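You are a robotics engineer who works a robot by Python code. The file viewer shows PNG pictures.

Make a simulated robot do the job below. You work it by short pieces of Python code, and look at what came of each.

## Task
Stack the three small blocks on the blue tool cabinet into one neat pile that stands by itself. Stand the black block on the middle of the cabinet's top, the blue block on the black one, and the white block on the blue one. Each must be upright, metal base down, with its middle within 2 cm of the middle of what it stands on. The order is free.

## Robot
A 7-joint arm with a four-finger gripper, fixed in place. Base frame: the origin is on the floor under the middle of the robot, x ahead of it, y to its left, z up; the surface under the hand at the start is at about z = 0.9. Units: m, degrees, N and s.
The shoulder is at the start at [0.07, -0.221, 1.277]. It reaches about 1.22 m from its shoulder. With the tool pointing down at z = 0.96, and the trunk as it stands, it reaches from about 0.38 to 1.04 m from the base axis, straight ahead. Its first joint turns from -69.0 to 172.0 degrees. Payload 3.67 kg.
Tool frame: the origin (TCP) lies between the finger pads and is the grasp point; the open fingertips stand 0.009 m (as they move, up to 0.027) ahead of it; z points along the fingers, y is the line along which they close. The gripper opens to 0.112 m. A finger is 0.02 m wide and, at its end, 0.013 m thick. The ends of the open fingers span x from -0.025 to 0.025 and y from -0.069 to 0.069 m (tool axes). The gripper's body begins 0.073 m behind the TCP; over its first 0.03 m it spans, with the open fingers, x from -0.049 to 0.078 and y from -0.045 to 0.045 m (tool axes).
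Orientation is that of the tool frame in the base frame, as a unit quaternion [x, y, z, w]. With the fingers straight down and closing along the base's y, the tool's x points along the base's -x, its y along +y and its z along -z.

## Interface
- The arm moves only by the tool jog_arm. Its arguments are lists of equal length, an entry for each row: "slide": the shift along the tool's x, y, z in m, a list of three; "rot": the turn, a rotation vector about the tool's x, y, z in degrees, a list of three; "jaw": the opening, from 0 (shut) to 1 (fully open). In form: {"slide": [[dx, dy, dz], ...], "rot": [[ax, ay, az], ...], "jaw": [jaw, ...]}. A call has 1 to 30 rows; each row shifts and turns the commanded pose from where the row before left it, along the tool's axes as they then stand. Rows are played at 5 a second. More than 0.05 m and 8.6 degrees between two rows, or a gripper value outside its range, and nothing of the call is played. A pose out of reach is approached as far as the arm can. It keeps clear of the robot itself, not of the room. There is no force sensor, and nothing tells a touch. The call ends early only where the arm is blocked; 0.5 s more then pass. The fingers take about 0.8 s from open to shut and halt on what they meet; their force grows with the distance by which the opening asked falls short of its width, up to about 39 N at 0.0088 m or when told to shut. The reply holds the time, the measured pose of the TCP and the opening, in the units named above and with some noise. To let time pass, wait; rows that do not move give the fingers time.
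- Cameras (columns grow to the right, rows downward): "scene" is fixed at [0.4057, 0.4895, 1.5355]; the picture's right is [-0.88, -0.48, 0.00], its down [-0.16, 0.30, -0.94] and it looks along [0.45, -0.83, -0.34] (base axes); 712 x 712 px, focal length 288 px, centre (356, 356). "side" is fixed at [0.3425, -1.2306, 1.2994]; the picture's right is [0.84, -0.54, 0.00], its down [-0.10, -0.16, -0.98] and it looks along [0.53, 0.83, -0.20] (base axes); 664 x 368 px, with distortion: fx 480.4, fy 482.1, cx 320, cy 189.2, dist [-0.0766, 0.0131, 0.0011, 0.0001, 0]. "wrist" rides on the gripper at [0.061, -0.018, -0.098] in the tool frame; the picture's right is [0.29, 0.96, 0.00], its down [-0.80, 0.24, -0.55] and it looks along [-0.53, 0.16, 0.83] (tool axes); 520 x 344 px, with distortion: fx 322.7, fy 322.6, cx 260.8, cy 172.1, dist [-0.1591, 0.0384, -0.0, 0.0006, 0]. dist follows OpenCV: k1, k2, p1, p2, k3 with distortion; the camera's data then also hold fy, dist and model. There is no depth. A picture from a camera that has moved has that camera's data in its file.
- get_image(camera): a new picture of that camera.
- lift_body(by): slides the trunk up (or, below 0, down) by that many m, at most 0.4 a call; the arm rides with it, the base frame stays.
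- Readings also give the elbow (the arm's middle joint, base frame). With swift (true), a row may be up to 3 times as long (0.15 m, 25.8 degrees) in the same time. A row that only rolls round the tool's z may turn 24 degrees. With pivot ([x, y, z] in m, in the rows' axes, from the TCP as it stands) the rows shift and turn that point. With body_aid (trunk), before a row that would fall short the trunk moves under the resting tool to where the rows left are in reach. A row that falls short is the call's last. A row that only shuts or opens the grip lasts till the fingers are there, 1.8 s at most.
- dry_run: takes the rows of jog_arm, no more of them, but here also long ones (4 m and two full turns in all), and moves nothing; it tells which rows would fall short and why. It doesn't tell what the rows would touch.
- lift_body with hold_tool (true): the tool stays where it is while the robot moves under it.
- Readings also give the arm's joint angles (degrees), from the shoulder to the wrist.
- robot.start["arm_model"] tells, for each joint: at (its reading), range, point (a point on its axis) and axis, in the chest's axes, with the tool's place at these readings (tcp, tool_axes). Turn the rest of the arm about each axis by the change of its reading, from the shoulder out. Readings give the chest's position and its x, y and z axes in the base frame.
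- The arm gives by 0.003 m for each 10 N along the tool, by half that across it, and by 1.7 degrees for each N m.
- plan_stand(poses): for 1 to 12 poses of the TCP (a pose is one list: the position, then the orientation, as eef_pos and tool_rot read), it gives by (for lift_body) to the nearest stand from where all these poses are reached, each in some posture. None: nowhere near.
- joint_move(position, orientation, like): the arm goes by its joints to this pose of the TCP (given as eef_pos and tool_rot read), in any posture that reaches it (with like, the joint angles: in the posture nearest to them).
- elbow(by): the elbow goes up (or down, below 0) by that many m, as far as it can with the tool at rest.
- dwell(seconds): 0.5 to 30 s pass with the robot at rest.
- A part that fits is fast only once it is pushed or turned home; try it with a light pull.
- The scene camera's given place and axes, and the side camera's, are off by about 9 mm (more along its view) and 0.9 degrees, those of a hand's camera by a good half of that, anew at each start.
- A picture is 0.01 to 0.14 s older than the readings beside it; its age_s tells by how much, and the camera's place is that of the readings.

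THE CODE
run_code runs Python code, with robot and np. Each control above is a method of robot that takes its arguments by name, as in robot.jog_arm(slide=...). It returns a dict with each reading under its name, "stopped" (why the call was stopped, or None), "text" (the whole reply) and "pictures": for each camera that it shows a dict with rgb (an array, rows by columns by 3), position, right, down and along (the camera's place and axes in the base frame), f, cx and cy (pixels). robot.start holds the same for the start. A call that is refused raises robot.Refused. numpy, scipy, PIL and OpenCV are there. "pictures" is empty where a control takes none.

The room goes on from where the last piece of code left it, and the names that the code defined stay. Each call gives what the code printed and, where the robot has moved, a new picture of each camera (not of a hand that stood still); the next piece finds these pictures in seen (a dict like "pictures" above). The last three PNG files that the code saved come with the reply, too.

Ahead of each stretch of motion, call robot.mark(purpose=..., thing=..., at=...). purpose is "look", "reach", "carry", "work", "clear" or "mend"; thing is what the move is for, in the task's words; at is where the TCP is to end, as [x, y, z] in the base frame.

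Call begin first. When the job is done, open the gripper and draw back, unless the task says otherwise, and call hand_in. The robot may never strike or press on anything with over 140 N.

Request:
begin()

```text
The code runs in /workdir/runs/start0.
time_s: 0.0
eef_pos: [0.4281, -0.5964, 1.2884]
tool_rot: [0.0, 1.0, 0.0, -0.001]
opening: 0.1121
joint angles: [147.7, -10.2, -68.0, 119.5, -141.6, 62.4, 96.1]
elbow: [0.36, -0.1597, 1.7086]
trunk travel left (down, up): [-0.725, 0.115]
chest position: [-0.0011, -0.0011, 1.2774]
chest axes: [[1.0, 0.0004, -0.0001], [-0.0004, 1.0, 0.0004], [0.0001, -0.0004, 1.0]]
at 0 s; pictures: scene, wrist, side
```

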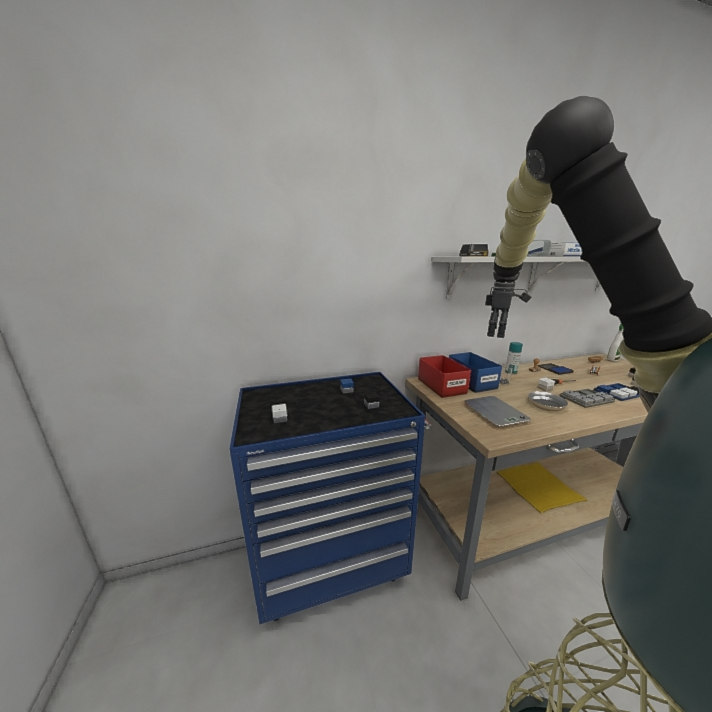

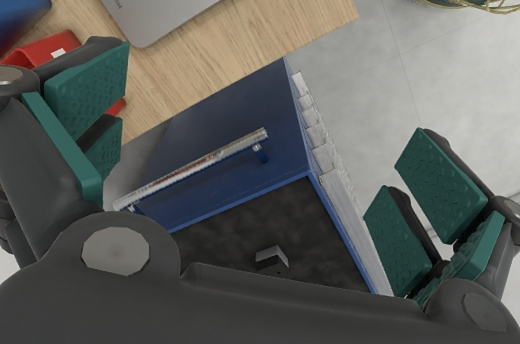

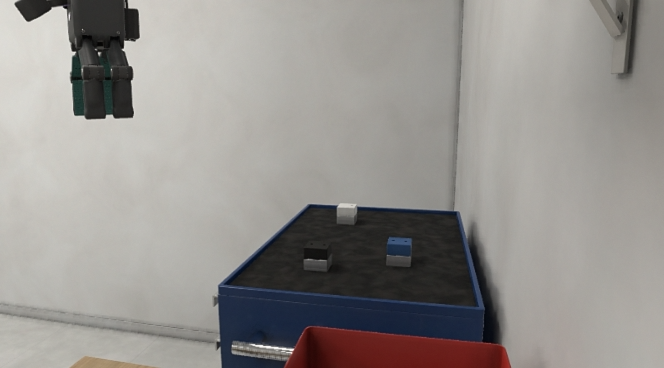

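```python
import numpy as np, cv2
from PIL import Image
s=robot.start
print({k:v for k,v in s.items() if k!='pictures'})
for n,p in s['pictures'].items():
    print(n,{k:(v if k!='rgb' else v.shape) for k,v in p.items()})
def crop(p,box,sc,name):
    im=Image.fromarray(p['rgb']).crop(box)
    im=im.resize((im.width*sc,im.height*sc),Image.BICUBIC); im.save(name)
crop(s['pictures']['scene'],(220,360,440,470),6,'a.png')
crop(s['pictures']['side'],(205,190,505,330),4,'b.png')
crop(s['pictures']['wrist'],(100,140,420,320),4,'c.png')
```

```text
{'stopped': None, 'text': 'time_s: 0.0\neef_pos: [0.4281, -0.5964, 1.2884]\ntool_rot: [0.0, 1.0, 0.0, -0.001]\nopening: 0.1121\njoint angles: [147.7, -10.2, -68.0, 119.5, -141.6, 62.4, 96.1]\nelbow: [0.36, -0.1597, 1.7086]\ntrunk travel left (down, up): [-0.725, 0.115]\nchest position: [-0.0011, -0.0011, 1.2774]\nchest axes: [[1.0, 0.0004, -0.0001], [-0.0004, 1.0, 0.0004], [0.0001, -0.0004, 1.0]]', 'time_s': 0.0, 'eef_pos': [0.4281, -0.5964, 1.2884], 'tool_rot': [0.0, 1.0, 0.0, -0.001], 'opening': 0.1121, 'joint angles': [147.7, -10.2, -68.0, 119.5, -141.6, 62.4, 96.1], 'elbow': [0.36, -0.1597, 1.7086], 'trunk travel left (down, up)': [-0.725, 0.115], 'chest position': [-0.0011, -0.0011, 1.2774], 'chest axes': [[1.0, 0.0004, -0.0001], [-0.0004, 1.0, 0.0004], [0.0001, -0.0004, 1.0]], 'arm_model': {'at': [147.74, -10.22, -67.99, 119.51, -141.56, 62.4, 96.05], 'range': [[-66.0, 170.0], [-23.0, 147.0], [-147.0, 147.0], [2.0, 144.0], [-164.0, 164.0], [-115.0, 115.0], [-172.0, 172.0]], 'point': [[0.0698, -0.1357, 0.0001], [0.0698, -0.221, 0.0002], [0.1518, -0.1933, 0.13], [0.3577, -0.1619, 0.4307], [0.3961, -0.3081, 0.385], [0.4267, -0.5959, 0.234], [0.4267, -0.5959, 0.179]], 'axis': [[0.0, -1.0, 0.0004], [0.8457, -0.0002, -0.5337], [0.5252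, 0.1778, 0.8322], [0.7485, 0.3687, -0.5512], [0.0936, -0.8816, -0.4626], [0.9944, 0.1056, 0.0], [0.0001, -0.0008, -1.0]], 'slides': [False, False, False, False, False, False, False], 'tcp': [0.4267, -0.596, 0.0125], 'tool_axes': [[-1.0, -0.0001, -0.0001], [-0.0001, 1.0, -0.0008], [0.0001, -0.0008, -1.0]]}}
scene {'position': array([0.4057, 0.4895, 1.5355]), 'right': array([-0.8783, -0.4782,  0.    ]), 'down': array([-0.1607,  0.2951, -0.9418]), 'along': array([ 0.4503, -0.8272, -0.336 ]), 'f': 288.5, 'cx': 356.0, 'cy': 356.0, 'age_s': 0.098, 'rgb': (712, 712, 3)}
wrist {'position': array([ 0.3662, -0.6159,  1.3873]), 'right': array([-2.880e-01,  9.577e-01,  9.000e-04]), 'down': array([0.7971, 0.2391, 0.5545]), 'along': array([ 0.5308,  0.1605, -0.8322]), 'f': 322.7, 'cx': 260.8, 'cy': 172.1, 'fy': 322.6, 'dist': array([-0.1591,  0.0384, -0.    ,  0.0006,  0.    ]), 'model': 'radial', 'age_s': 0.033, 'rgb': (344, 520, 3)}
side {'position': array([ 0.3425, -1.2306,  1.2994]), 'right': array([ 0.8432, -0.5376,  0.    ]), 'down': array([-0.105 , -0.1648, -0.9807]), 'along': array([ 0.5272,  0.827 , -0.1954]), 'f': 480.4, 'cx': 320.0, 'cy': 189.2, 'fy': 482.1, 'dist': array([-0.0766,  0.0131,  0.0011,  0.0001,  0.    ]), 'model': 'radial', 'age_s': 0.05, 'rgb': (368, 664, 3)}
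at 0 s; pictures: a.png, b.png, c.png
```

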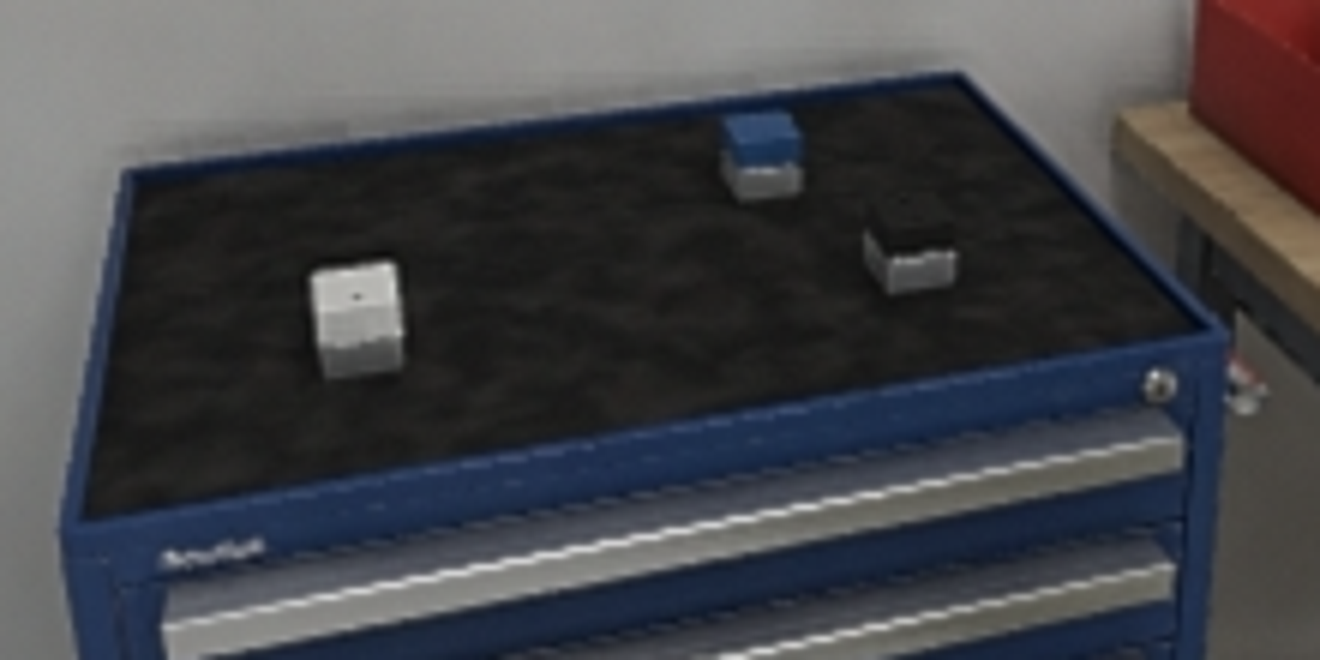

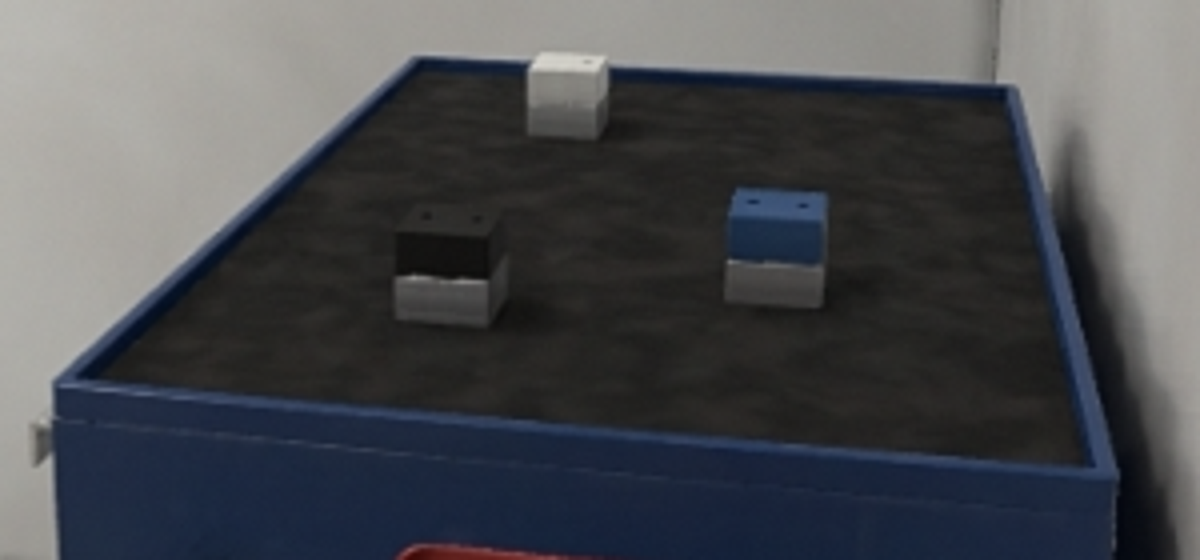

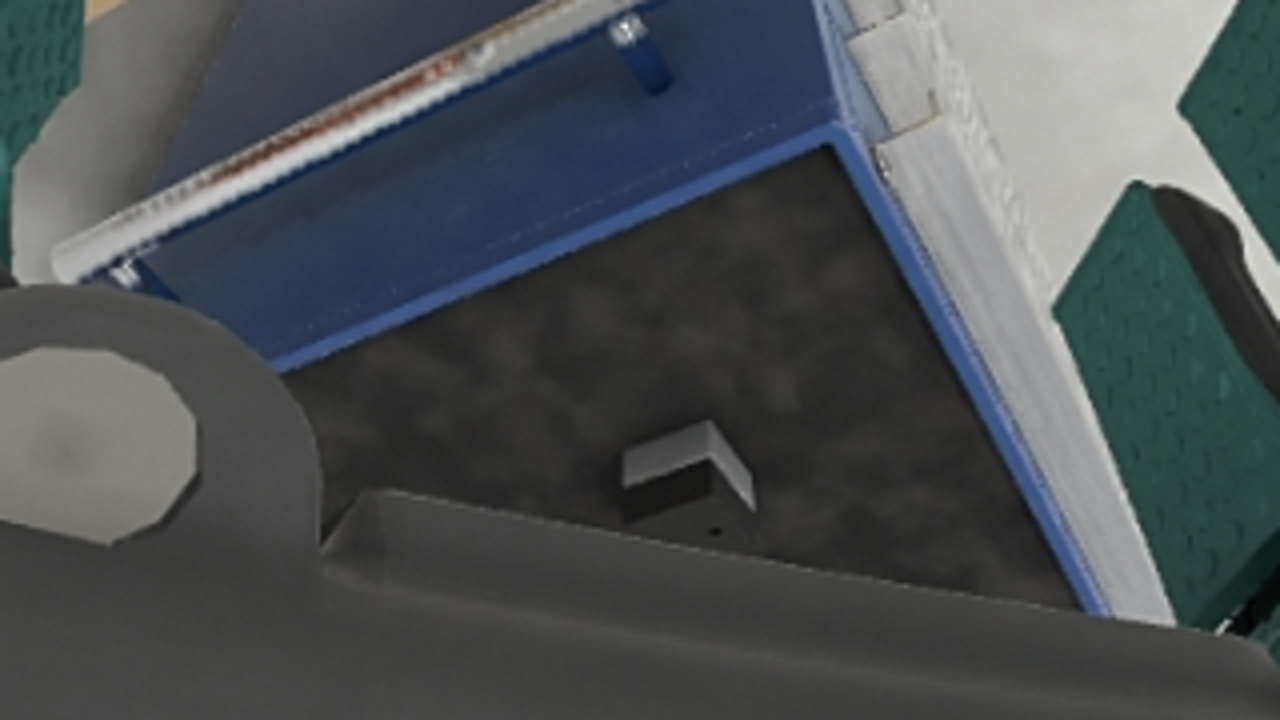

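```python
from scipy.spatial.transform import Rotation as R
from scipy.optimize import least_squares
def Kd(p):
    K=np.array([[p['f'],0,p['cx']],[0,p.get('fy',p['f']),p['cy']],[0,0,1.]])
    return K,np.array(p.get('dist',np.zeros(5)),float)
def Rm(p):
    M=np.array([p['right'],p['down'],p['along']],float)
    u,_,vt=np.linalg.svd(M); return u@vt
def ray(p,uv):
    K,d=Kd(p)
    x=cv2.undistortPointsIter(np.array([[uv]],float),K,d,None,None,(3,100,1e-10))[0,0]
    v=Rm(p).T@np.array([x[0],x[1],1]); return v/np.linalg.norm(v)
def proj(p,X):
    K,d=Kd(p); X=np.atleast_2d(X)
    Xc=(X-p['position'])@Rm(p).T
    return cv2.projectPoints(Xc,np.zeros(3),np.zeros(3),K,d)[0][:,0]
def tri(obs):
    A=np.zeros((3,3));b=np.zeros(3)
    for p,uv in obs:
        v=ray(p,uv);M=np.eye(3)-np.outer(v,v);A+=M;b+=M@p['position']
    X=np.linalg.solve(A,b)
    return X,[np.round(proj(p,X)[0]-uv,1) for p,uv in obs]
def onz(p,uv,z):
    v=ray(p,uv);return p['position']+v*(z-p['position'][2])/v[2]
P0=s['pictures']
sc=lambda x,y:np.array([220+(x+.5)/6-.5,360+(y+.5)/6-.5])
sd=lambda x,y:np.array([205+(x+.5)/4-.5,190+(y+.5)/4-.5])
wr=lambda x,y:np.array([100+(x+.5)/4-.5,140+(y+.5)/4-.5])
pts={'FR':(sc(1228,332),sd(54,381)),'BR':(sc(963,70),sd(1118,476)),'FL':(sc(60,527),sd(413,56)),'BL':(sc(122,170),sd(1016,86)),
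'white':(sc(354,284),sd(568,62)),'blue':(sc(761,124),sd(779,205)),'black':(sc(908,210),sd(452,220))}
for k,(a,b) in pts.items():
    print(k,*tri([(P0['scene'],a),(P0['side'],b)]))
print(tri([(P0['scene'],pts['FR'][0]),(P0['side'],pts['FR'][1]),(P0['wrist'],wr(838,120))]))
avg={}
for n in ['scene','side','wrist']:
    ims=[]
    for i in range(8):
        r=robot.get_image(camera=n); ims.append(r['pictures'][n]['rgb'].astype(float))
    avg[n]=dict(r['pictures'][n]); avg[n]['rgb']=np.mean(ims,0)
def cropg(p,box,sc,name,g=0.6):
    a=(255*(np.asarray(p['rgb'],float)/255)**g).clip(0,255).astype(np.uint8)
    im=Image.fromarray(a).crop(box)
    im=im.resize((im.width*sc,im.height*sc),Image.BICUBIC); im.save(name)
cropg(avg['scene'],(330,370,390,415),20,'a.png')
cropg(avg['side'],(295,195,425,280),10,'b.png')
cropg(avg['scene'],(260,395,300,430),20,'c.png')
print(r['time_s'] if 'time_s' in r else r['text'])
```

```text
FR [ 0.62618177 -0.45292166  0.96695605] [array([1. , 0.9]), array([ 2.3, -1.7])]
BR [ 0.95063991 -0.77153027  0.96270104] [array([0.1, 0.3]), array([ 0.5, -0.9])]
FL [1.1006912  0.02359733 0.96630287] [array([0.7, 1.6]), array([ 1. , -1.5])]
BL [ 1.42734685 -0.29351575  0.9614491 ] [array([0.1, 0.3]), array([ 0.2, -0.5])]
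white [ 1.0949713  -0.19008862  1.00359886] [array([0.5, 1.1]), array([ 0.8, -1.4])]
blue [ 0.9980638  -0.51316034  1.00276686] [array([0.3, 0.8]), array([ 0.9, -1.6])]
black [ 0.84273546 -0.44180075  1.00247166] [array([0.6, 0.9]), array([ 1.3, -1.7])]
(array([ 0.62171448, -0.4584676 ,  0.96371294]), [array([2.6, 1.3]), array([1.1, 1.6]), array([-0.2,  6.5])])
taken
at 0 s; pictures: a.png, b.png, c.png
```

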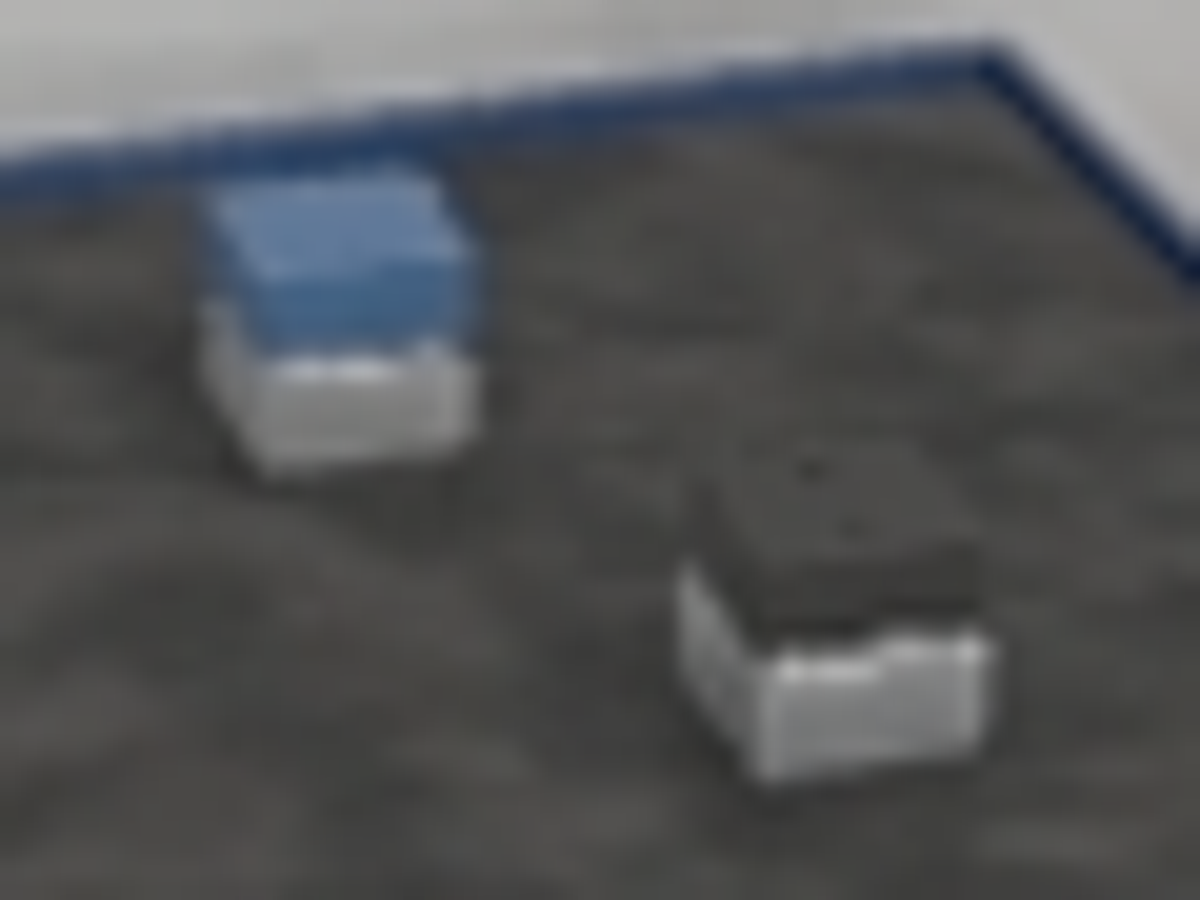

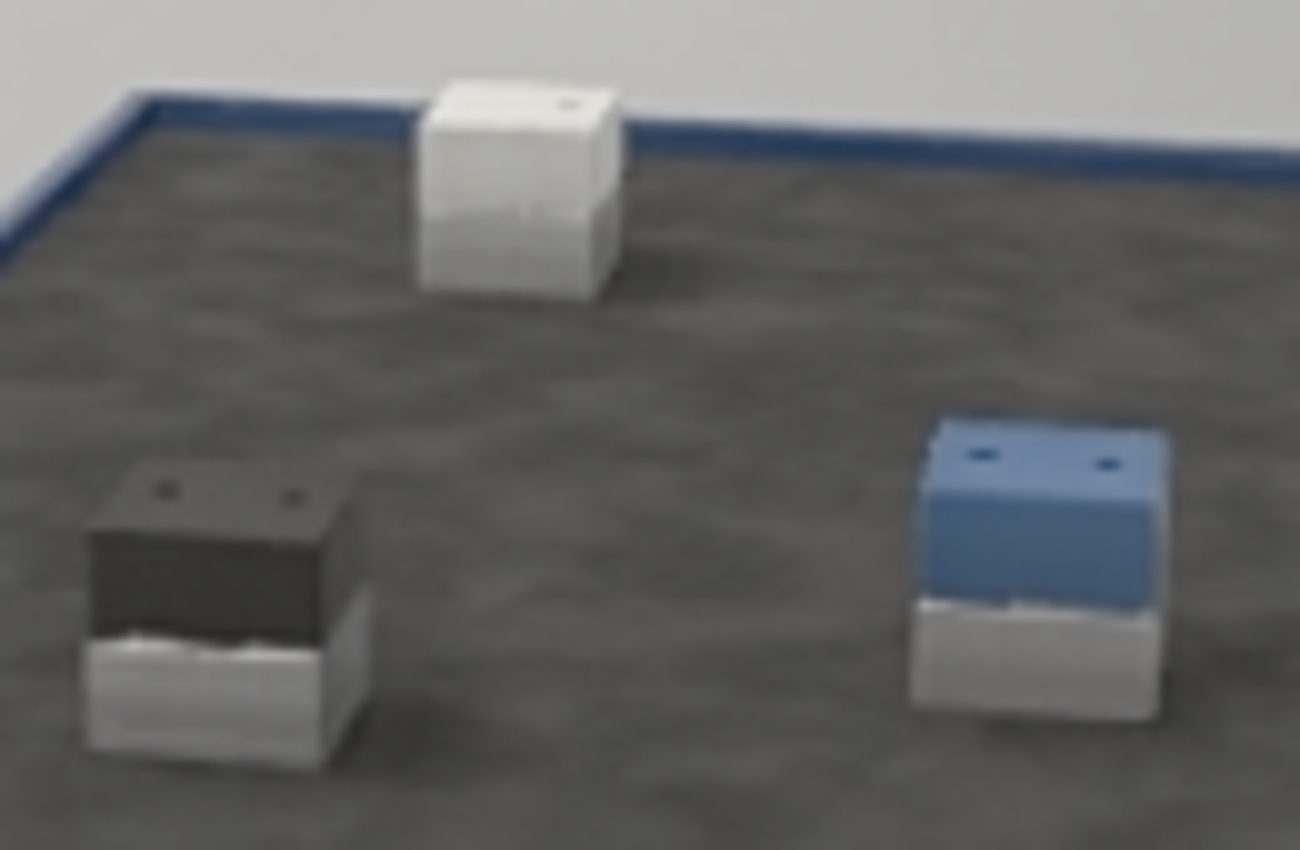

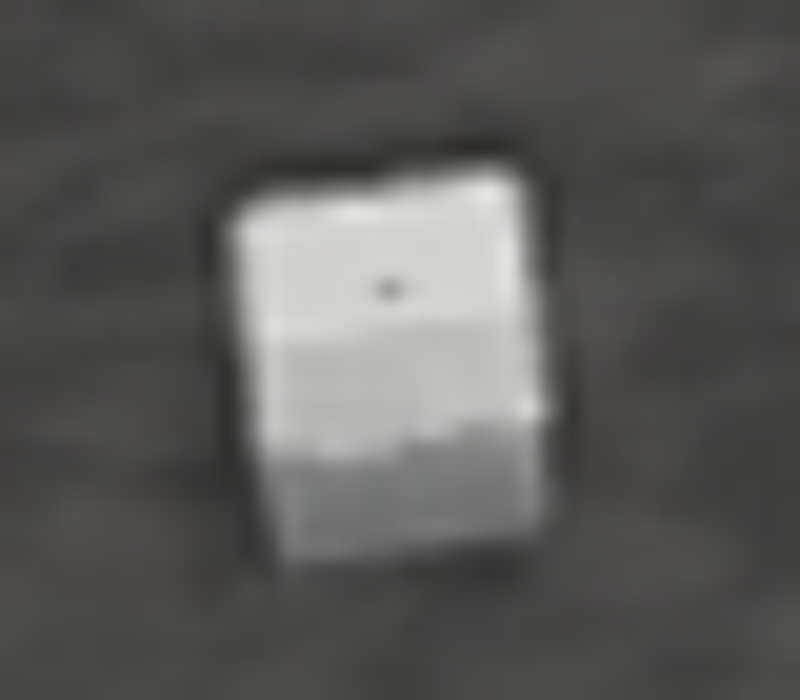

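```python
def zc(x0,y0,k): return lambda x,y:np.array([x0+(x+.5)/k-.5,y0+(y+.5)/k-.5])
S=zc(295,195,10); C=zc(330,370,20); C2=zc(260,395,20)
# obs: (picture, cam name, object, (su,sv,top), uv, sigma)
OBS=[]
def add(p,cam,obj,lst,f,sig=0.5):
    for key,xy in lst: OBS.append((p,cam,obj,key,f(*xy),sig))
add(P0['side'],'side','black',[((-1,-1,1),(92,530)),((-1,1,1),(322,543)),((1,1,1),(366,465)),((1,-1,1),(145,457)),((-1,-1,0),(86,748)),((-1,1,0),(324,770)),((1,1,0),(372,680))],S)
add(P0['side'],'side','blue',[((-1,-1,1),(925,487)),((-1,1,1),(1155,498)),((1,1,1),(1168,430)),((1,-1,1),(942,418)),((-1,-1,0),(912,702)),((-1,1,0),(1158,721))],S)
add(P0['side'],'side','white',[((-1,-1,1),(418,124)),((-1,1,1),(594,130)),((1,1,1),(620,88)),((1,-1,1),(452,80)),((-1,-1,0),(418,290)),((-1,1,0),(596,301)),((1,1,0),(622,255))],S)
add(P0['scene'],'scene','blue',[((1,1,1),(205,192)),((-1,1,1),(430,168)),((-1,-1,1),(480,255)),((1,-1,1),(255,282)),((1,-1,0),(262,478)),((-1,-1,0),(477,440)),((1,1,0),(203,370))],C)
add(P0['scene'],'scene','black',[((1,1,1),(700,455)),((-1,1,1),(920,435)),((-1,-1,1),(985,537)),((1,-1,1),(760,565)),((1,-1,0),(762,785)),((-1,-1,0),(985,752)),((1,1,0),(682,655))],C)
add(P0['scene'],'scene','white',[((1,1,1),(232,205)),((-1,1,1),(520,165)),((-1,-1,1),(542,310)),((1,-1,1),(255,342)),((1,-1,0),(282,565)),((-1,-1,0),(545,530))],C2)
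add(P0['scene'],'scene','cab',[((-1,-1,1),(1228,332)),((-1,1,1),(963,70)),((1,-1,1),(60,527)),((1,1,1),(122,170))],sc,0.6)
add(P0['side'],'side','cab',[((-1,-1,1),(54,381)),((-1,1,1),(1118,476)),((1,-1,1),(413,56)),((1,1,1),(1016,86))],sd,0.6)
add(P0['wrist'],'wrist','cab',[((-1,-1,1),(838,120))],wr,0.7)
add(P0['wrist'],'wrist','black',[((-1,-1,0),(710,420)),((-1,1,0),(622,452)),((1,-1,0),(752,474))],wr,0.7)
par={'scene':np.zeros(6),'side':np.zeros(6),'wrist':np.zeros(6),
 'cab':np.array([1.026,-0.374,45,0.67,0.45,0.965]),'z0':np.array([0.955]),
 'black':np.array([0.843,-0.442,45,.05,.05,.045]),'blue':np.array([0.998,-0.513,45,.05,.05,.045]),'white':np.array([1.095,-0.19,45,.05,.05,.045])}
def corr(p,c):
    q=dict(p); M=Rm(p)
    q['position']=np.array(p['position'])+M.T@c[:3]
    M2=R.from_rotvec(np.radians(c[3:])).as_matrix()@M
    q['right'],q['down'],q['along']=M2; return q
def pt(par,obj,key):
    if obj=='fix': return np.array(key,float)
    o=par[obj]; a=np.radians(o[2]); u=np.array([np.cos(a),np.sin(a),0]); v=np.array([np.sin(a),-np.cos(a),0])
    X=np.array([o[0],o[1],0])+u*key[0]*o[3]/2+v*key[1]*o[4]/2
    X[2]=o[5] if obj=='cab' else par['z0'][0]+key[2]*o[5]
    return X
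def solve(par,verbose=True,extra=None):
    ks=list(par); sz=np.cumsum([0]+[len(par[k]) for k in ks])
    un=lambda x:{k:x[sz[i]:sz[i+1]] for i,k in enumerate(ks)}
    def res(x):
        P=un(x); r=[]; cache={}
        for p,cam,obj,key,uv,sig in OBS:
            if id(p) not in cache: cache[id(p)]=corr(p,P[cam])
            r+=list((proj(cache[id(p)],pt(P,obj,key))[0]-uv)/sig)
        for c,k in (('scene',1),('side',1),('wrist',.55)):
            r+=list(P[c]/(k*np.array([.005,.005,.008,.55,.55,.55])))
        if extra: r+=list(extra(P))
        return np.array(r)
    o=least_squares(res,np.concatenate([par[k] for k in ks]),x_scale='jac')
    P=un(o.x); sd_=un(np.sqrt(np.diag(np.linalg.pinv(o.jac.T@o.jac))))
    if verbose:
        for k in ks: print(k,np.round(P[k],4),'+-',np.round(sd_[k],4))
        print('rms',np.sqrt(np.mean(o.fun**2)))
    return P,o
np.set_printoptions(suppress=True,linewidth=200)
par,o=solve(par)
cropg(avg['scene'],(475,270,540,345),12,'a.png')
cropg(avg['side'],(10,0,160,130),7,'b.png')
cropg(avg['wrist'],(0,0,520,344),3,'c.png',0.8)
```

```text
scene [ 0.0048  0.0028 -0.0032 -0.2746 -0.6033  0.0505] +- [0.0045 0.0043 0.0069 0.1965 0.24   0.191 ]
side [-0.0026  0.0038 -0.0051 -0.3394 -0.0378 -0.0362] +- [0.0042 0.0038 0.0059 0.1159 0.2408 0.1482]
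wrist [-0.0004  0.0032  0.0002  0.3685  0.0002 -0.0532] +- [0.0025 0.0025 0.0038 0.25   0.2697 0.2824]
cab [ 1.0129 -0.3838 45.0013  0.6742  0.452   0.9694] +- [0.0051 0.0041 0.2442 0.0046 0.0033 0.0043]
z0 [0.9609] +- [0.0043]
black [ 0.8295 -0.4545 44.9331  0.0476  0.0472  0.046 ] +- [0.0043 0.0037 0.7885 0.0012 0.0008 0.0007]
blue [ 0.9842 -0.5235 44.8804  0.0502  0.0476  0.0462] +- [0.005  0.004  0.9021 0.0015 0.0009 0.0007]
white [ 1.0833 -0.2004 45.0872  0.0495  0.0484  0.0463] +- [0.0056 0.0046 0.9936 0.0014 0.001  0.0008]
rms 0.6029012961884617
at 0 s; pictures: a.png, b.png, c.png
```

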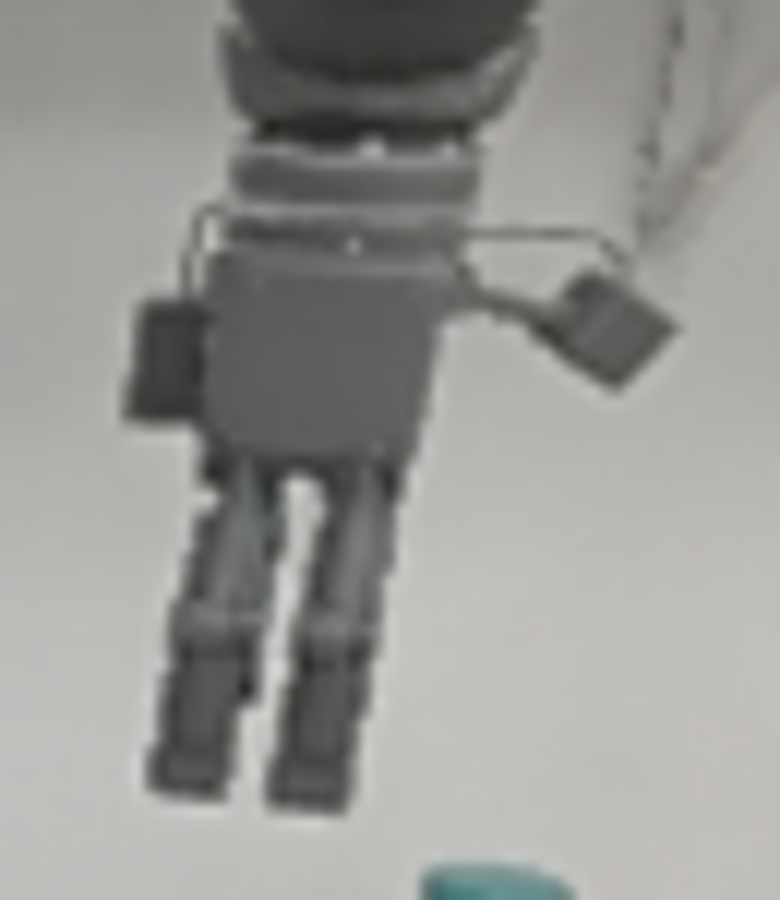

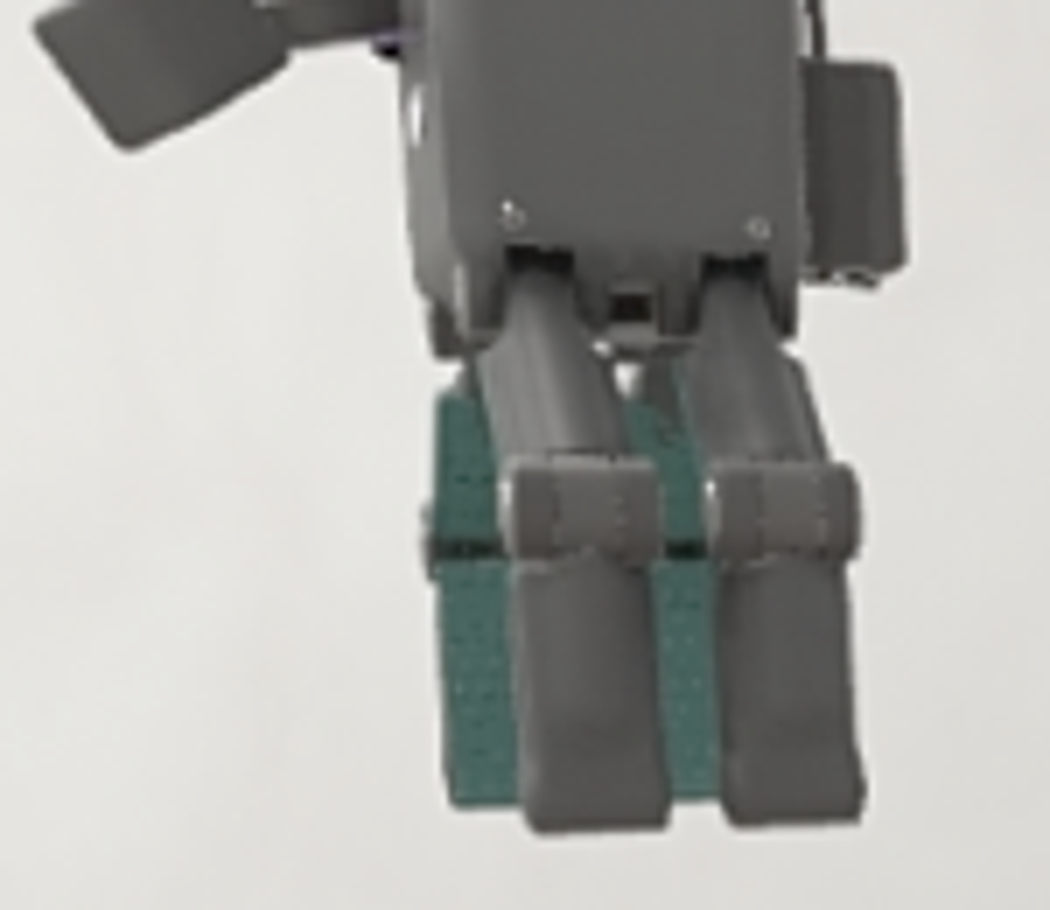

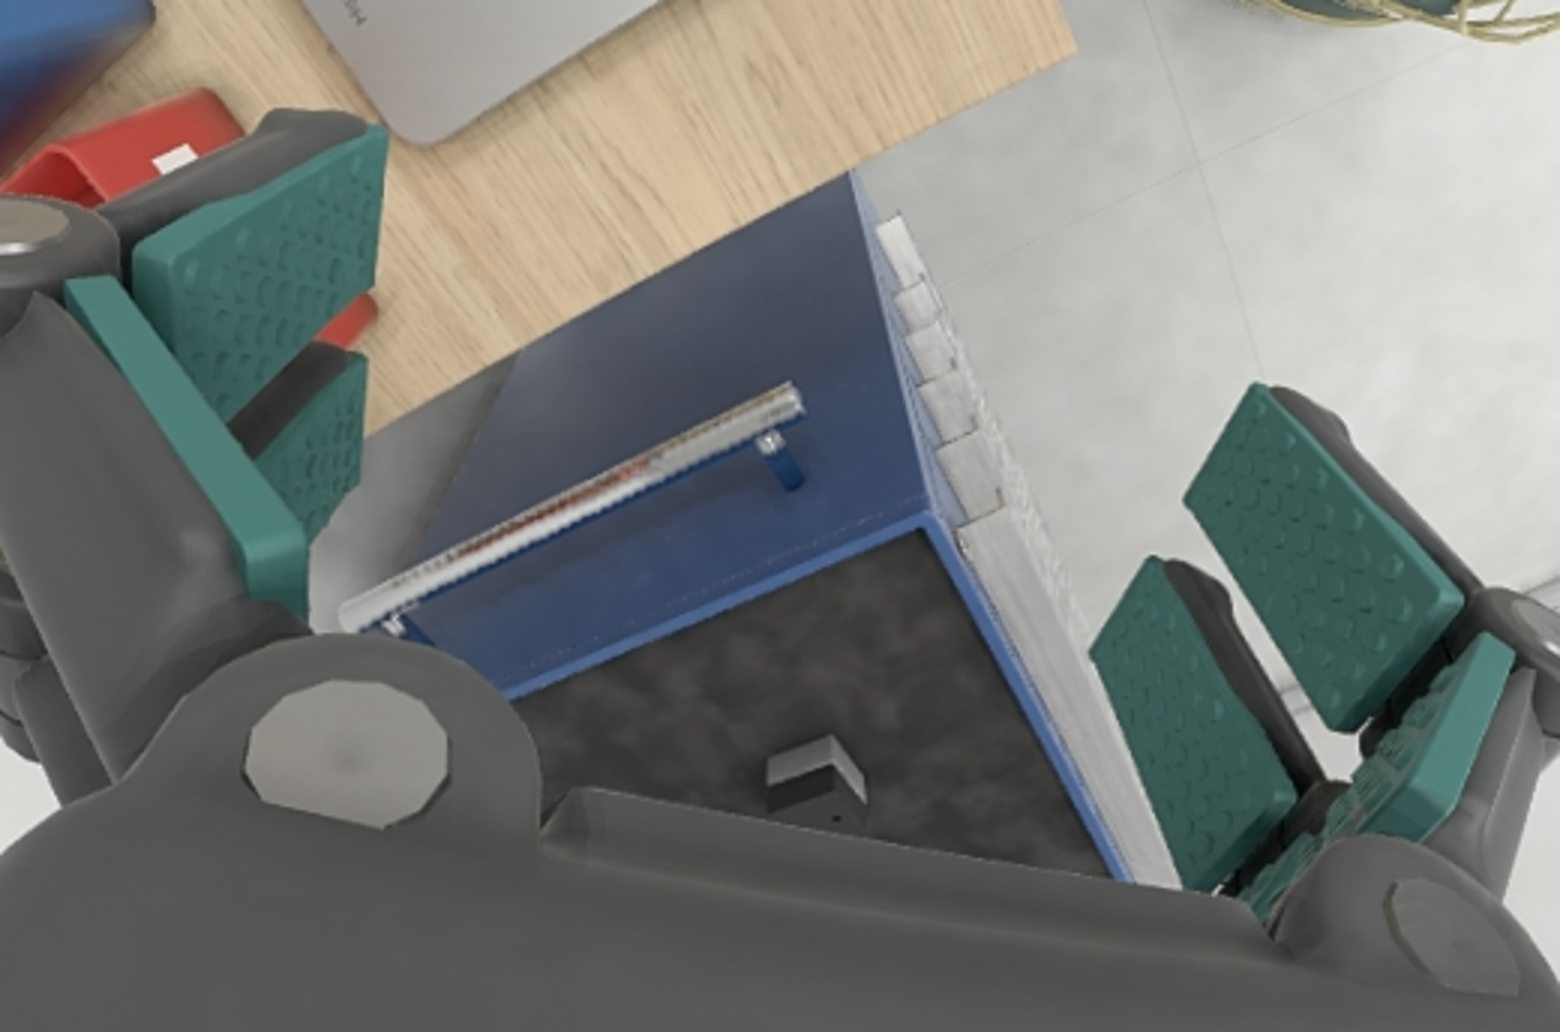

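```python
from scipy.spatial.transform import Slerp
Rdown=R.from_quat([0,1,0,0])
def ori(yaw,tilt=0): # tilt>0: fingers lean away from the robot
    return R.from_euler('z',yaw,degrees=True)*Rdown*R.from_euler('y',-tilt,degrees=True)
print(ori(45,20).as_matrix().round(3))
cmd={'p':np.array(s['eef_pos']),'R':R.from_quat(s['tool_rot']),'j':1.0}
def rows(poses,st=None):
    st=st or cmd; p,Rr=st['p'],st['R']; sl=[];ro=[];ja=[]
    for q,Rq,j in poses:
        sl.append([float(x) for x in Rr.inv().apply(np.array(q)-p)]); ro.append([float(x) for x in np.degrees((Rr.inv()*Rq).as_rotvec())]); ja.append(float(j))
        p,Rr=np.array(q),Rq
    return dict(slide=sl,rot=ro,jaw=ja)
for yaw in (45,-45):
    seq=[([.8295,-.4545,1.11],ori(yaw),.8),([.8295,-.4545,.995],ori(yaw),.8),([.8295,-.4545,1.04],ori(yaw),.8),([1.013,-.384,1.04],ori(yaw),.8),([1.013,-.384,.995],ori(yaw),.8),([1.013,-.384,1.09],ori(yaw),.8),
     ([.984,-.5235,1.09],ori(yaw),.8),([.984,-.5235,.995],ori(yaw),.8),([.984,-.5235,1.09],ori(yaw),.8),([1.013,-.384,1.09],ori(yaw),.8),([1.013,-.384,1.04],ori(yaw),.8),([1.013,-.384,1.13],ori(yaw),.8),
     ([1.083,-.2,1.10],ori(yaw,18),.8),([1.083,-.2,.998],ori(yaw,18),.8),([1.083,-.2,1.13],ori(yaw,18),.8),([1.013,-.384,1.13],ori(yaw,18),.8),([1.013,-.384,1.09],ori(yaw,18),.8),([.95,-.44,1.22],ori(yaw,18),.8)]
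    print(yaw,robot.dry_run(**rows(seq))['text'])
```

```text
[[-0.664 -0.707  0.242]
 [-0.664  0.707  0.242]
 [-0.342 -0.    -0.94 ]]
45 every row is in reach
-45 would fall short: row 4, 5, 6, 7, 8, 9, 10, 11, 12, 13, 14, 15, 16, 17, 18 (row 4: joint 7 at its end (1 is at the shoulder); short by 0.125 m and 1.0 degrees; another posture of the arm reaches the last pose; with body_aid the robot looks for a place from which the rows are in reach)
at 0 s; pictures: scene, wrist, side
```

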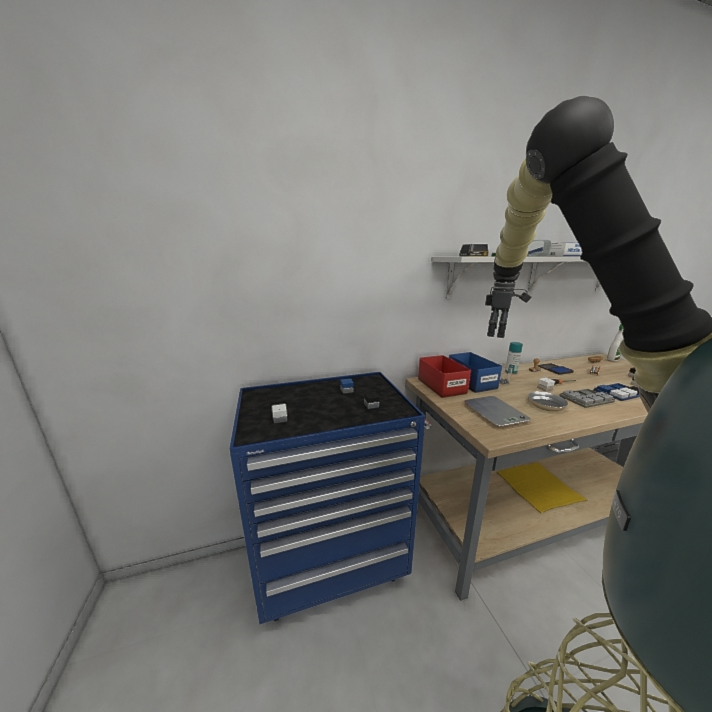

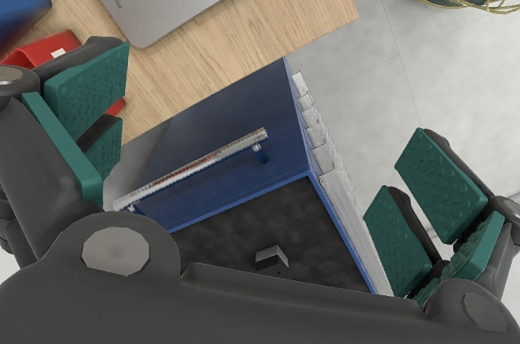

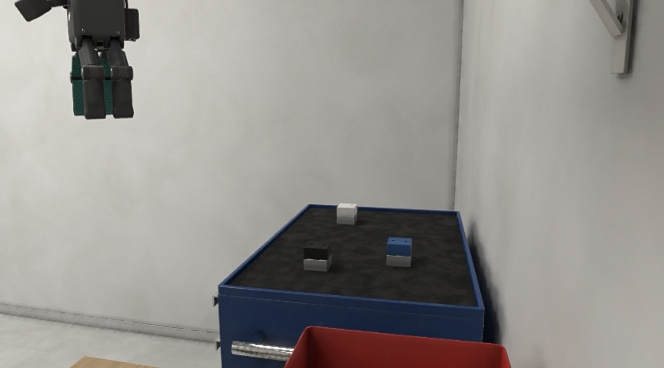

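```python
def path(ctrl,R1=None,j1=None,v=0.04,w=7.0,nmin=3,jspan=(0,1),rspan=(0,1),st=None):
    """Bezier from the commanded pose through control points, eased in and out."""
    from math import comb
    st=st or cmd
    Cc=np.array([st['p']]+[np.array(c,float) for c in ctrl]); n=len(Cc)-1
    t=np.linspace(0,1,400); B=sum(comb(n,i)*(t**i*(1-t)**(n-i))[:,None]*Cc[i] for i in range(n+1))
    L=np.r_[0,np.cumsum(np.linalg.norm(np.diff(B,axis=0),axis=1))]
    R1=st['R'] if R1 is None else R1; j1=st['j'] if j1 is None else j1
    ang=np.degrees((st['R'].inv()*R1).magnitude())/(rspan[1]-rspan[0])
    N=max(nmin,int(np.ceil(max(L[-1]/v,ang/w)*1.35)))
    tt=np.linspace(0,1,1001); vel=np.clip(np.minimum(tt,1-tt)/0.25,0,1); e=np.cumsum(vel); e/=e[-1]
    sl=Slerp([0,1],R.concatenate([st['R'],R1])); out=[]
    for k in range(1,N+1):
        f=np.interp(k/N,tt,e); q=np.array([np.interp(f*L[-1],L,B[:,i]) for i in range(3)])
        fr=np.clip((f-rspan[0])/(rspan[1]-rspan[0]),0,1); fj=np.clip((f-jspan[0])/(jspan[1]-jspan[0]),0,1)
        out.append((q,sl(fr),st['j']+(j1-st['j'])*fj))
    return out
def end(ps): return {'p':np.array(ps[-1][0]),'R':ps[-1][1],'j':ps[-1][2]}
def go(ps):
    r=robot.jog_arm(**rows(ps)); cmd.update(end(ps))
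    print(r['text']); print('stopped',r['stopped'],'err',np.round(np.array(r['eef_pos'])-cmd['p'],4),np.round(np.degrees((cmd['R'].inv()*R.from_quat(r['tool_rot'])).as_rotvec()),2))
    return r
def snap(n,k=6):
    ps=[robot.get_image(camera=n)['pictures'][n] for i in range(k)]
    q=dict(ps[-1]); q['rgb']=np.mean([p['rgb'].astype(float) for p in ps],0)
    for f in ('position','right','down','along'): q[f]=np.mean([p[f] for p in ps],0)
    return q
tg=[.8295,-.4545,1.085]
ps=path([[.72,-.49,1.27],[.8295,-.4545,1.17],tg],ori(45),0.8,v=0.045,rspan=(0,.9))
print(len(ps),robot.dry_run(**rows(ps))['text'])
robot.mark(purpose='reach',thing='black block',at=tg)
r=go(ps)
W1=snap('wrist'); S1=snap('side'); C1=snap('scene')
cropg(W1,(0,0,520,344),3,'a.png',0.7)
```

```text
16 every row is in reach
time_s: 3.7
eef_pos: [0.8297, -0.4547, 1.0866]
tool_rot: [-0.381, 0.925, 0.001, 0.0]
opening: 0.0902
joint angles: [122.9, -8.9, -40.6, 83.5, -134.5, 58.9, 88.5]
elbow: [0.5185, -0.1633, 1.5341]
joints allow a turn about the tool's z of: [90.0, -280.0]
trunk travel left (down, up): [-0.725, 0.115]
chest position: [-0.0013, -0.0011, 1.2774]
chest axes: [[1.0, 0.0001, 0.0], [-0.0001, 1.0, 0.0004], [0.0, -0.0004, 1.0]]
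stopped None err [ 0.0002 -0.0002  0.0016] [-0.11 -0.04  0.23]
at 4 s; pictures: scene, wrist, side, a.png
```

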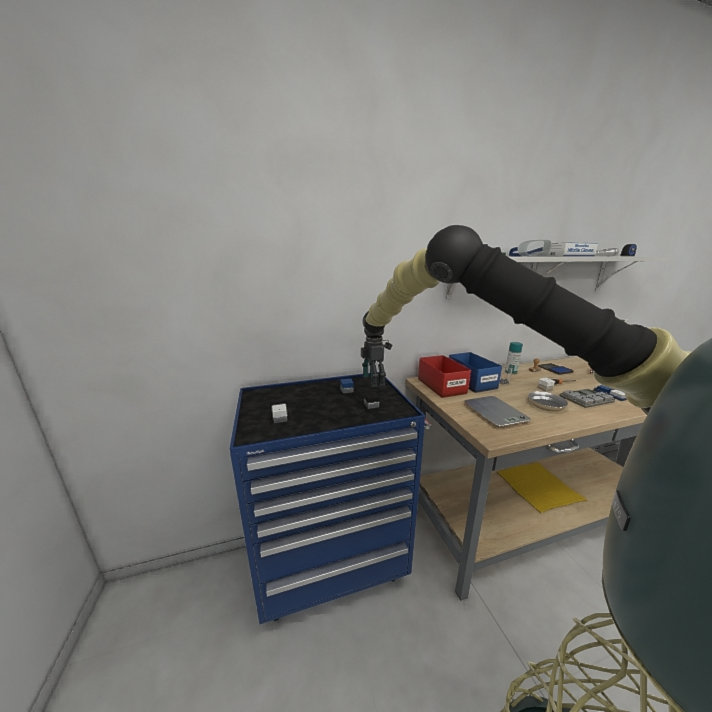

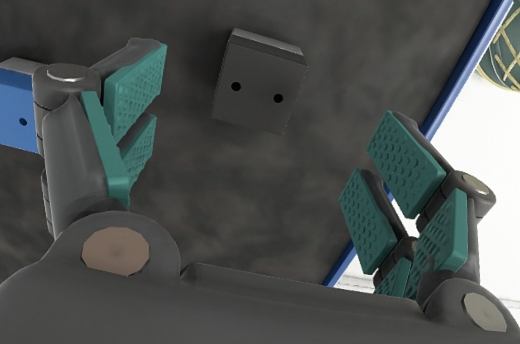

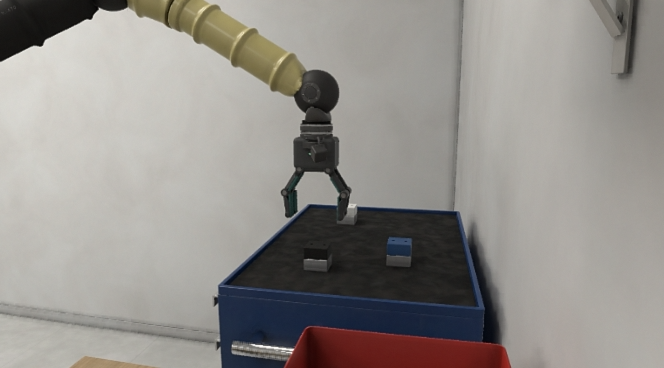

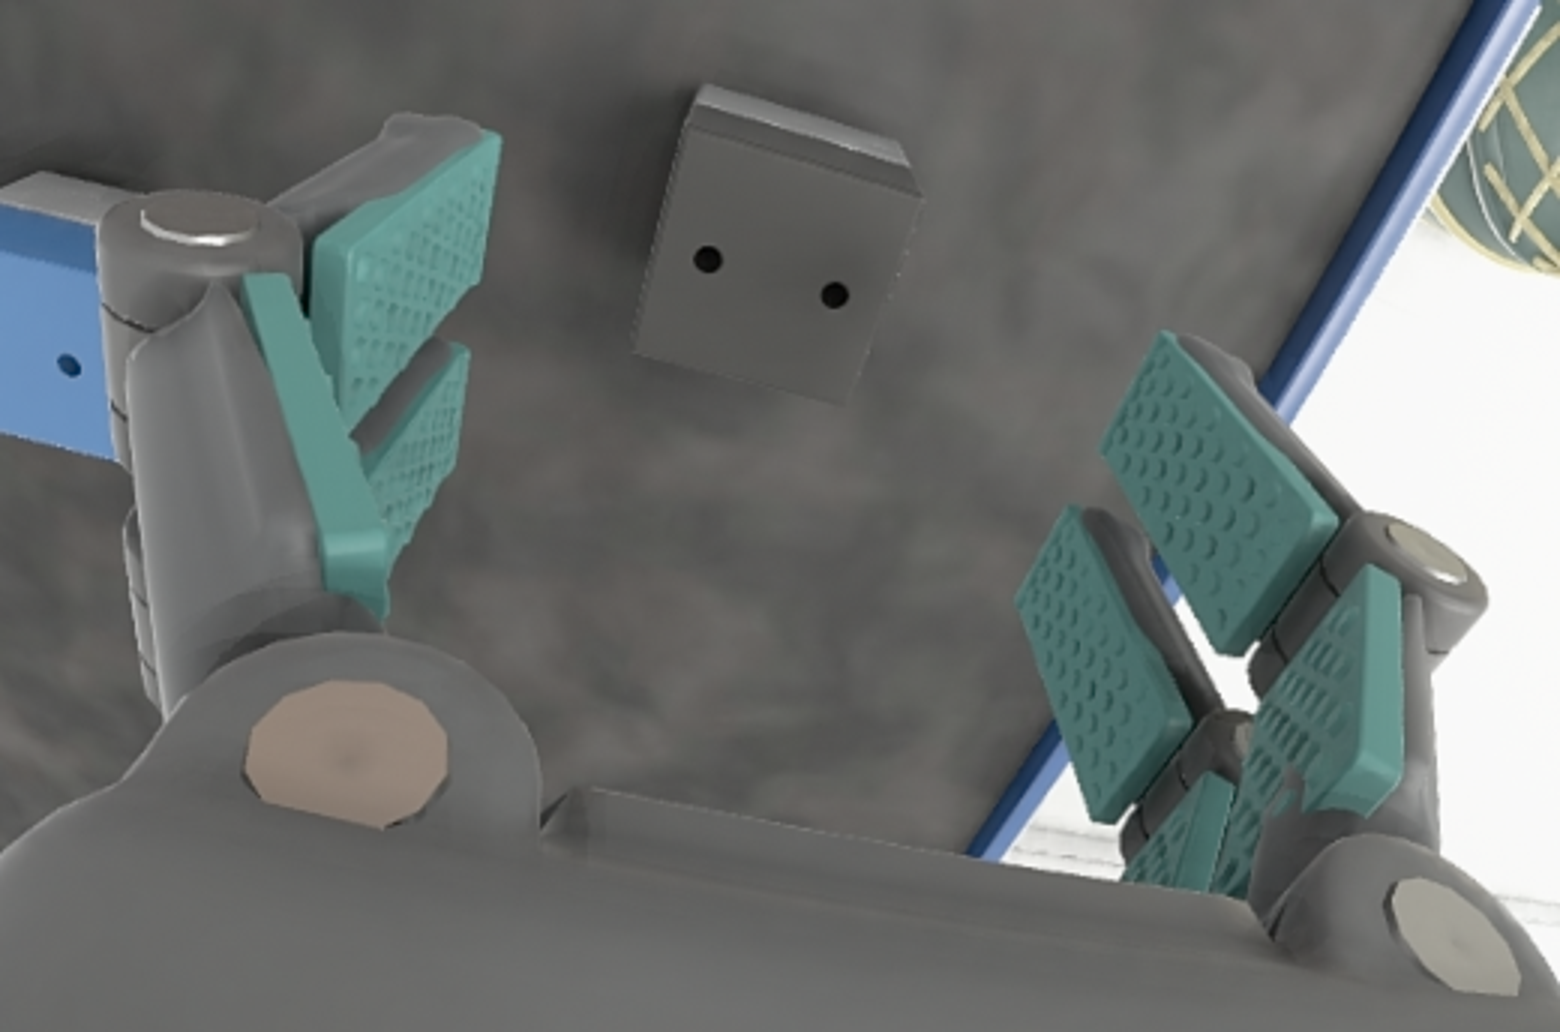

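```python
F3=zc(0,0,3)
add(W1,'wrist','black',[((-1,1,1),(684,126)),((-1,-1,1),(922,198)),((1,-1,1),(846,405)),((1,1,1),(633,352)),((-1,1,0),(703,84)),((-1,-1,0),(899,142))],F3,0.7)
add(W1,'wrist','blue',[((-1,1,0),(42,171))],F3,1.0)
par,o=solve(par)
T0=(np.array(s['eef_pos']),R.from_quat(s['tool_rot'])); T1=(np.array(r['eef_pos']),R.from_quat(r['tool_rot']))
print(W1['position'],T1[1].inv().apply(W1['position']-T1[0]),T0[1].inv().apply(P0['wrist']['position']-T0[0]))
tips0=[(388,128),(376,285),(366,355),(360,483),(1257,382),(1184,498),(1152,556),(1090,652)]
tips1=[(500,133),(481,283),(468,348),(456,465),(1165,330),(1101,450),(1070,505),(1015,600)]
for p,T,tips,z in ((P0['wrist'],T0,tips0,.009),(W1,T1,tips1,.017)):
  for c in (np.zeros(6),par['wrist']):
    q=corr(p,c); out=[]
    for t in tips:
        v=T[1].inv().apply(ray(q,F3(*t))); o_=T[1].inv().apply(q['position']-T[0]); out.append(o_+v*(z-o_[2])/v[2])
    print(np.round(np.array(out)[:,:2].T,4), np.mean(out,0).round(4))
cropg(S1,(265,130,375,280),8,'a.png')
cropg(C1,(345,320,405,415),12,'b.png')
```

```text
scene [ 0.0032  0.0042 -0.0059 -0.2167 -0.4615  0.027 ] +- [0.004  0.0041 0.0059 0.1883 0.2064 0.174 ]
side [-0.0008  0.0052 -0.0052 -0.3092 -0.0537 -0.0259] +- [0.0038 0.0032 0.0058 0.1127 0.2103 0.1409]
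wrist [ 0.0003  0.0035 -0.0014  0.3587  0.0146 -0.1281] +- [0.0022 0.0022 0.0029 0.1611 0.1809 0.2253]
cab [ 1.0174 -0.3816 44.9941  0.6768  0.4543  0.966 ] +- [0.0026 0.0026 0.2146 0.004  0.0026 0.0033]
z0 [0.9575] +- [0.0033]
black [ 0.8333 -0.4524 45.2601  0.0472  0.0468  0.0461] +- [0.0019 0.0021 0.3589 0.0006 0.0005 0.0007]
blue [ 0.9889 -0.5216 45.0055  0.0502  0.0479  0.0464] +- [0.0025 0.0025 0.8651 0.0014 0.0008 0.0007]
white [ 1.088  -0.1977 45.1011  0.0497  0.0486  0.0465] +- [0.003  0.0028 0.9868 0.0014 0.001  0.0008]
rms 0.6130524431409774
[ 0.7991 -0.5119  1.1843] [ 0.06193446 -0.01887447 -0.09778224] [ 0.06209768 -0.0195     -0.098776  ]
[[ 0.03    0.011   0.0014 -0.0181  0.0302  0.0117  0.0017 -0.0171]
 [-0.0553 -0.0549 -0.0554 -0.0551  0.0531  0.0525  0.053   0.0526]] [ 0.0064 -0.0012  0.009 ]
[[ 0.0265  0.007  -0.003  -0.0231  0.0265  0.0073 -0.0031 -0.0225]
 [-0.0552 -0.0548 -0.0554 -0.0551  0.0566  0.056   0.0565  0.0562]] [0.0019 0.0006 0.009 ]
[[ 0.0307  0.0117  0.0023 -0.016   0.0312  0.0124  0.0029 -0.0153]
 [-0.044  -0.0434 -0.0438 -0.0433  0.042   0.0419  0.0418  0.0414]] [ 0.0075 -0.0009  0.017 ]
[[ 0.0273  0.0076 -0.002  -0.0209  0.0275  0.0081 -0.0017 -0.0205]
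 [-0.0435 -0.0429 -0.0434 -0.0429  0.045   0.045   0.0448  0.0444]] [0.0032 0.0008 0.017 ]
at 4 s; pictures: a.png, b.png
```

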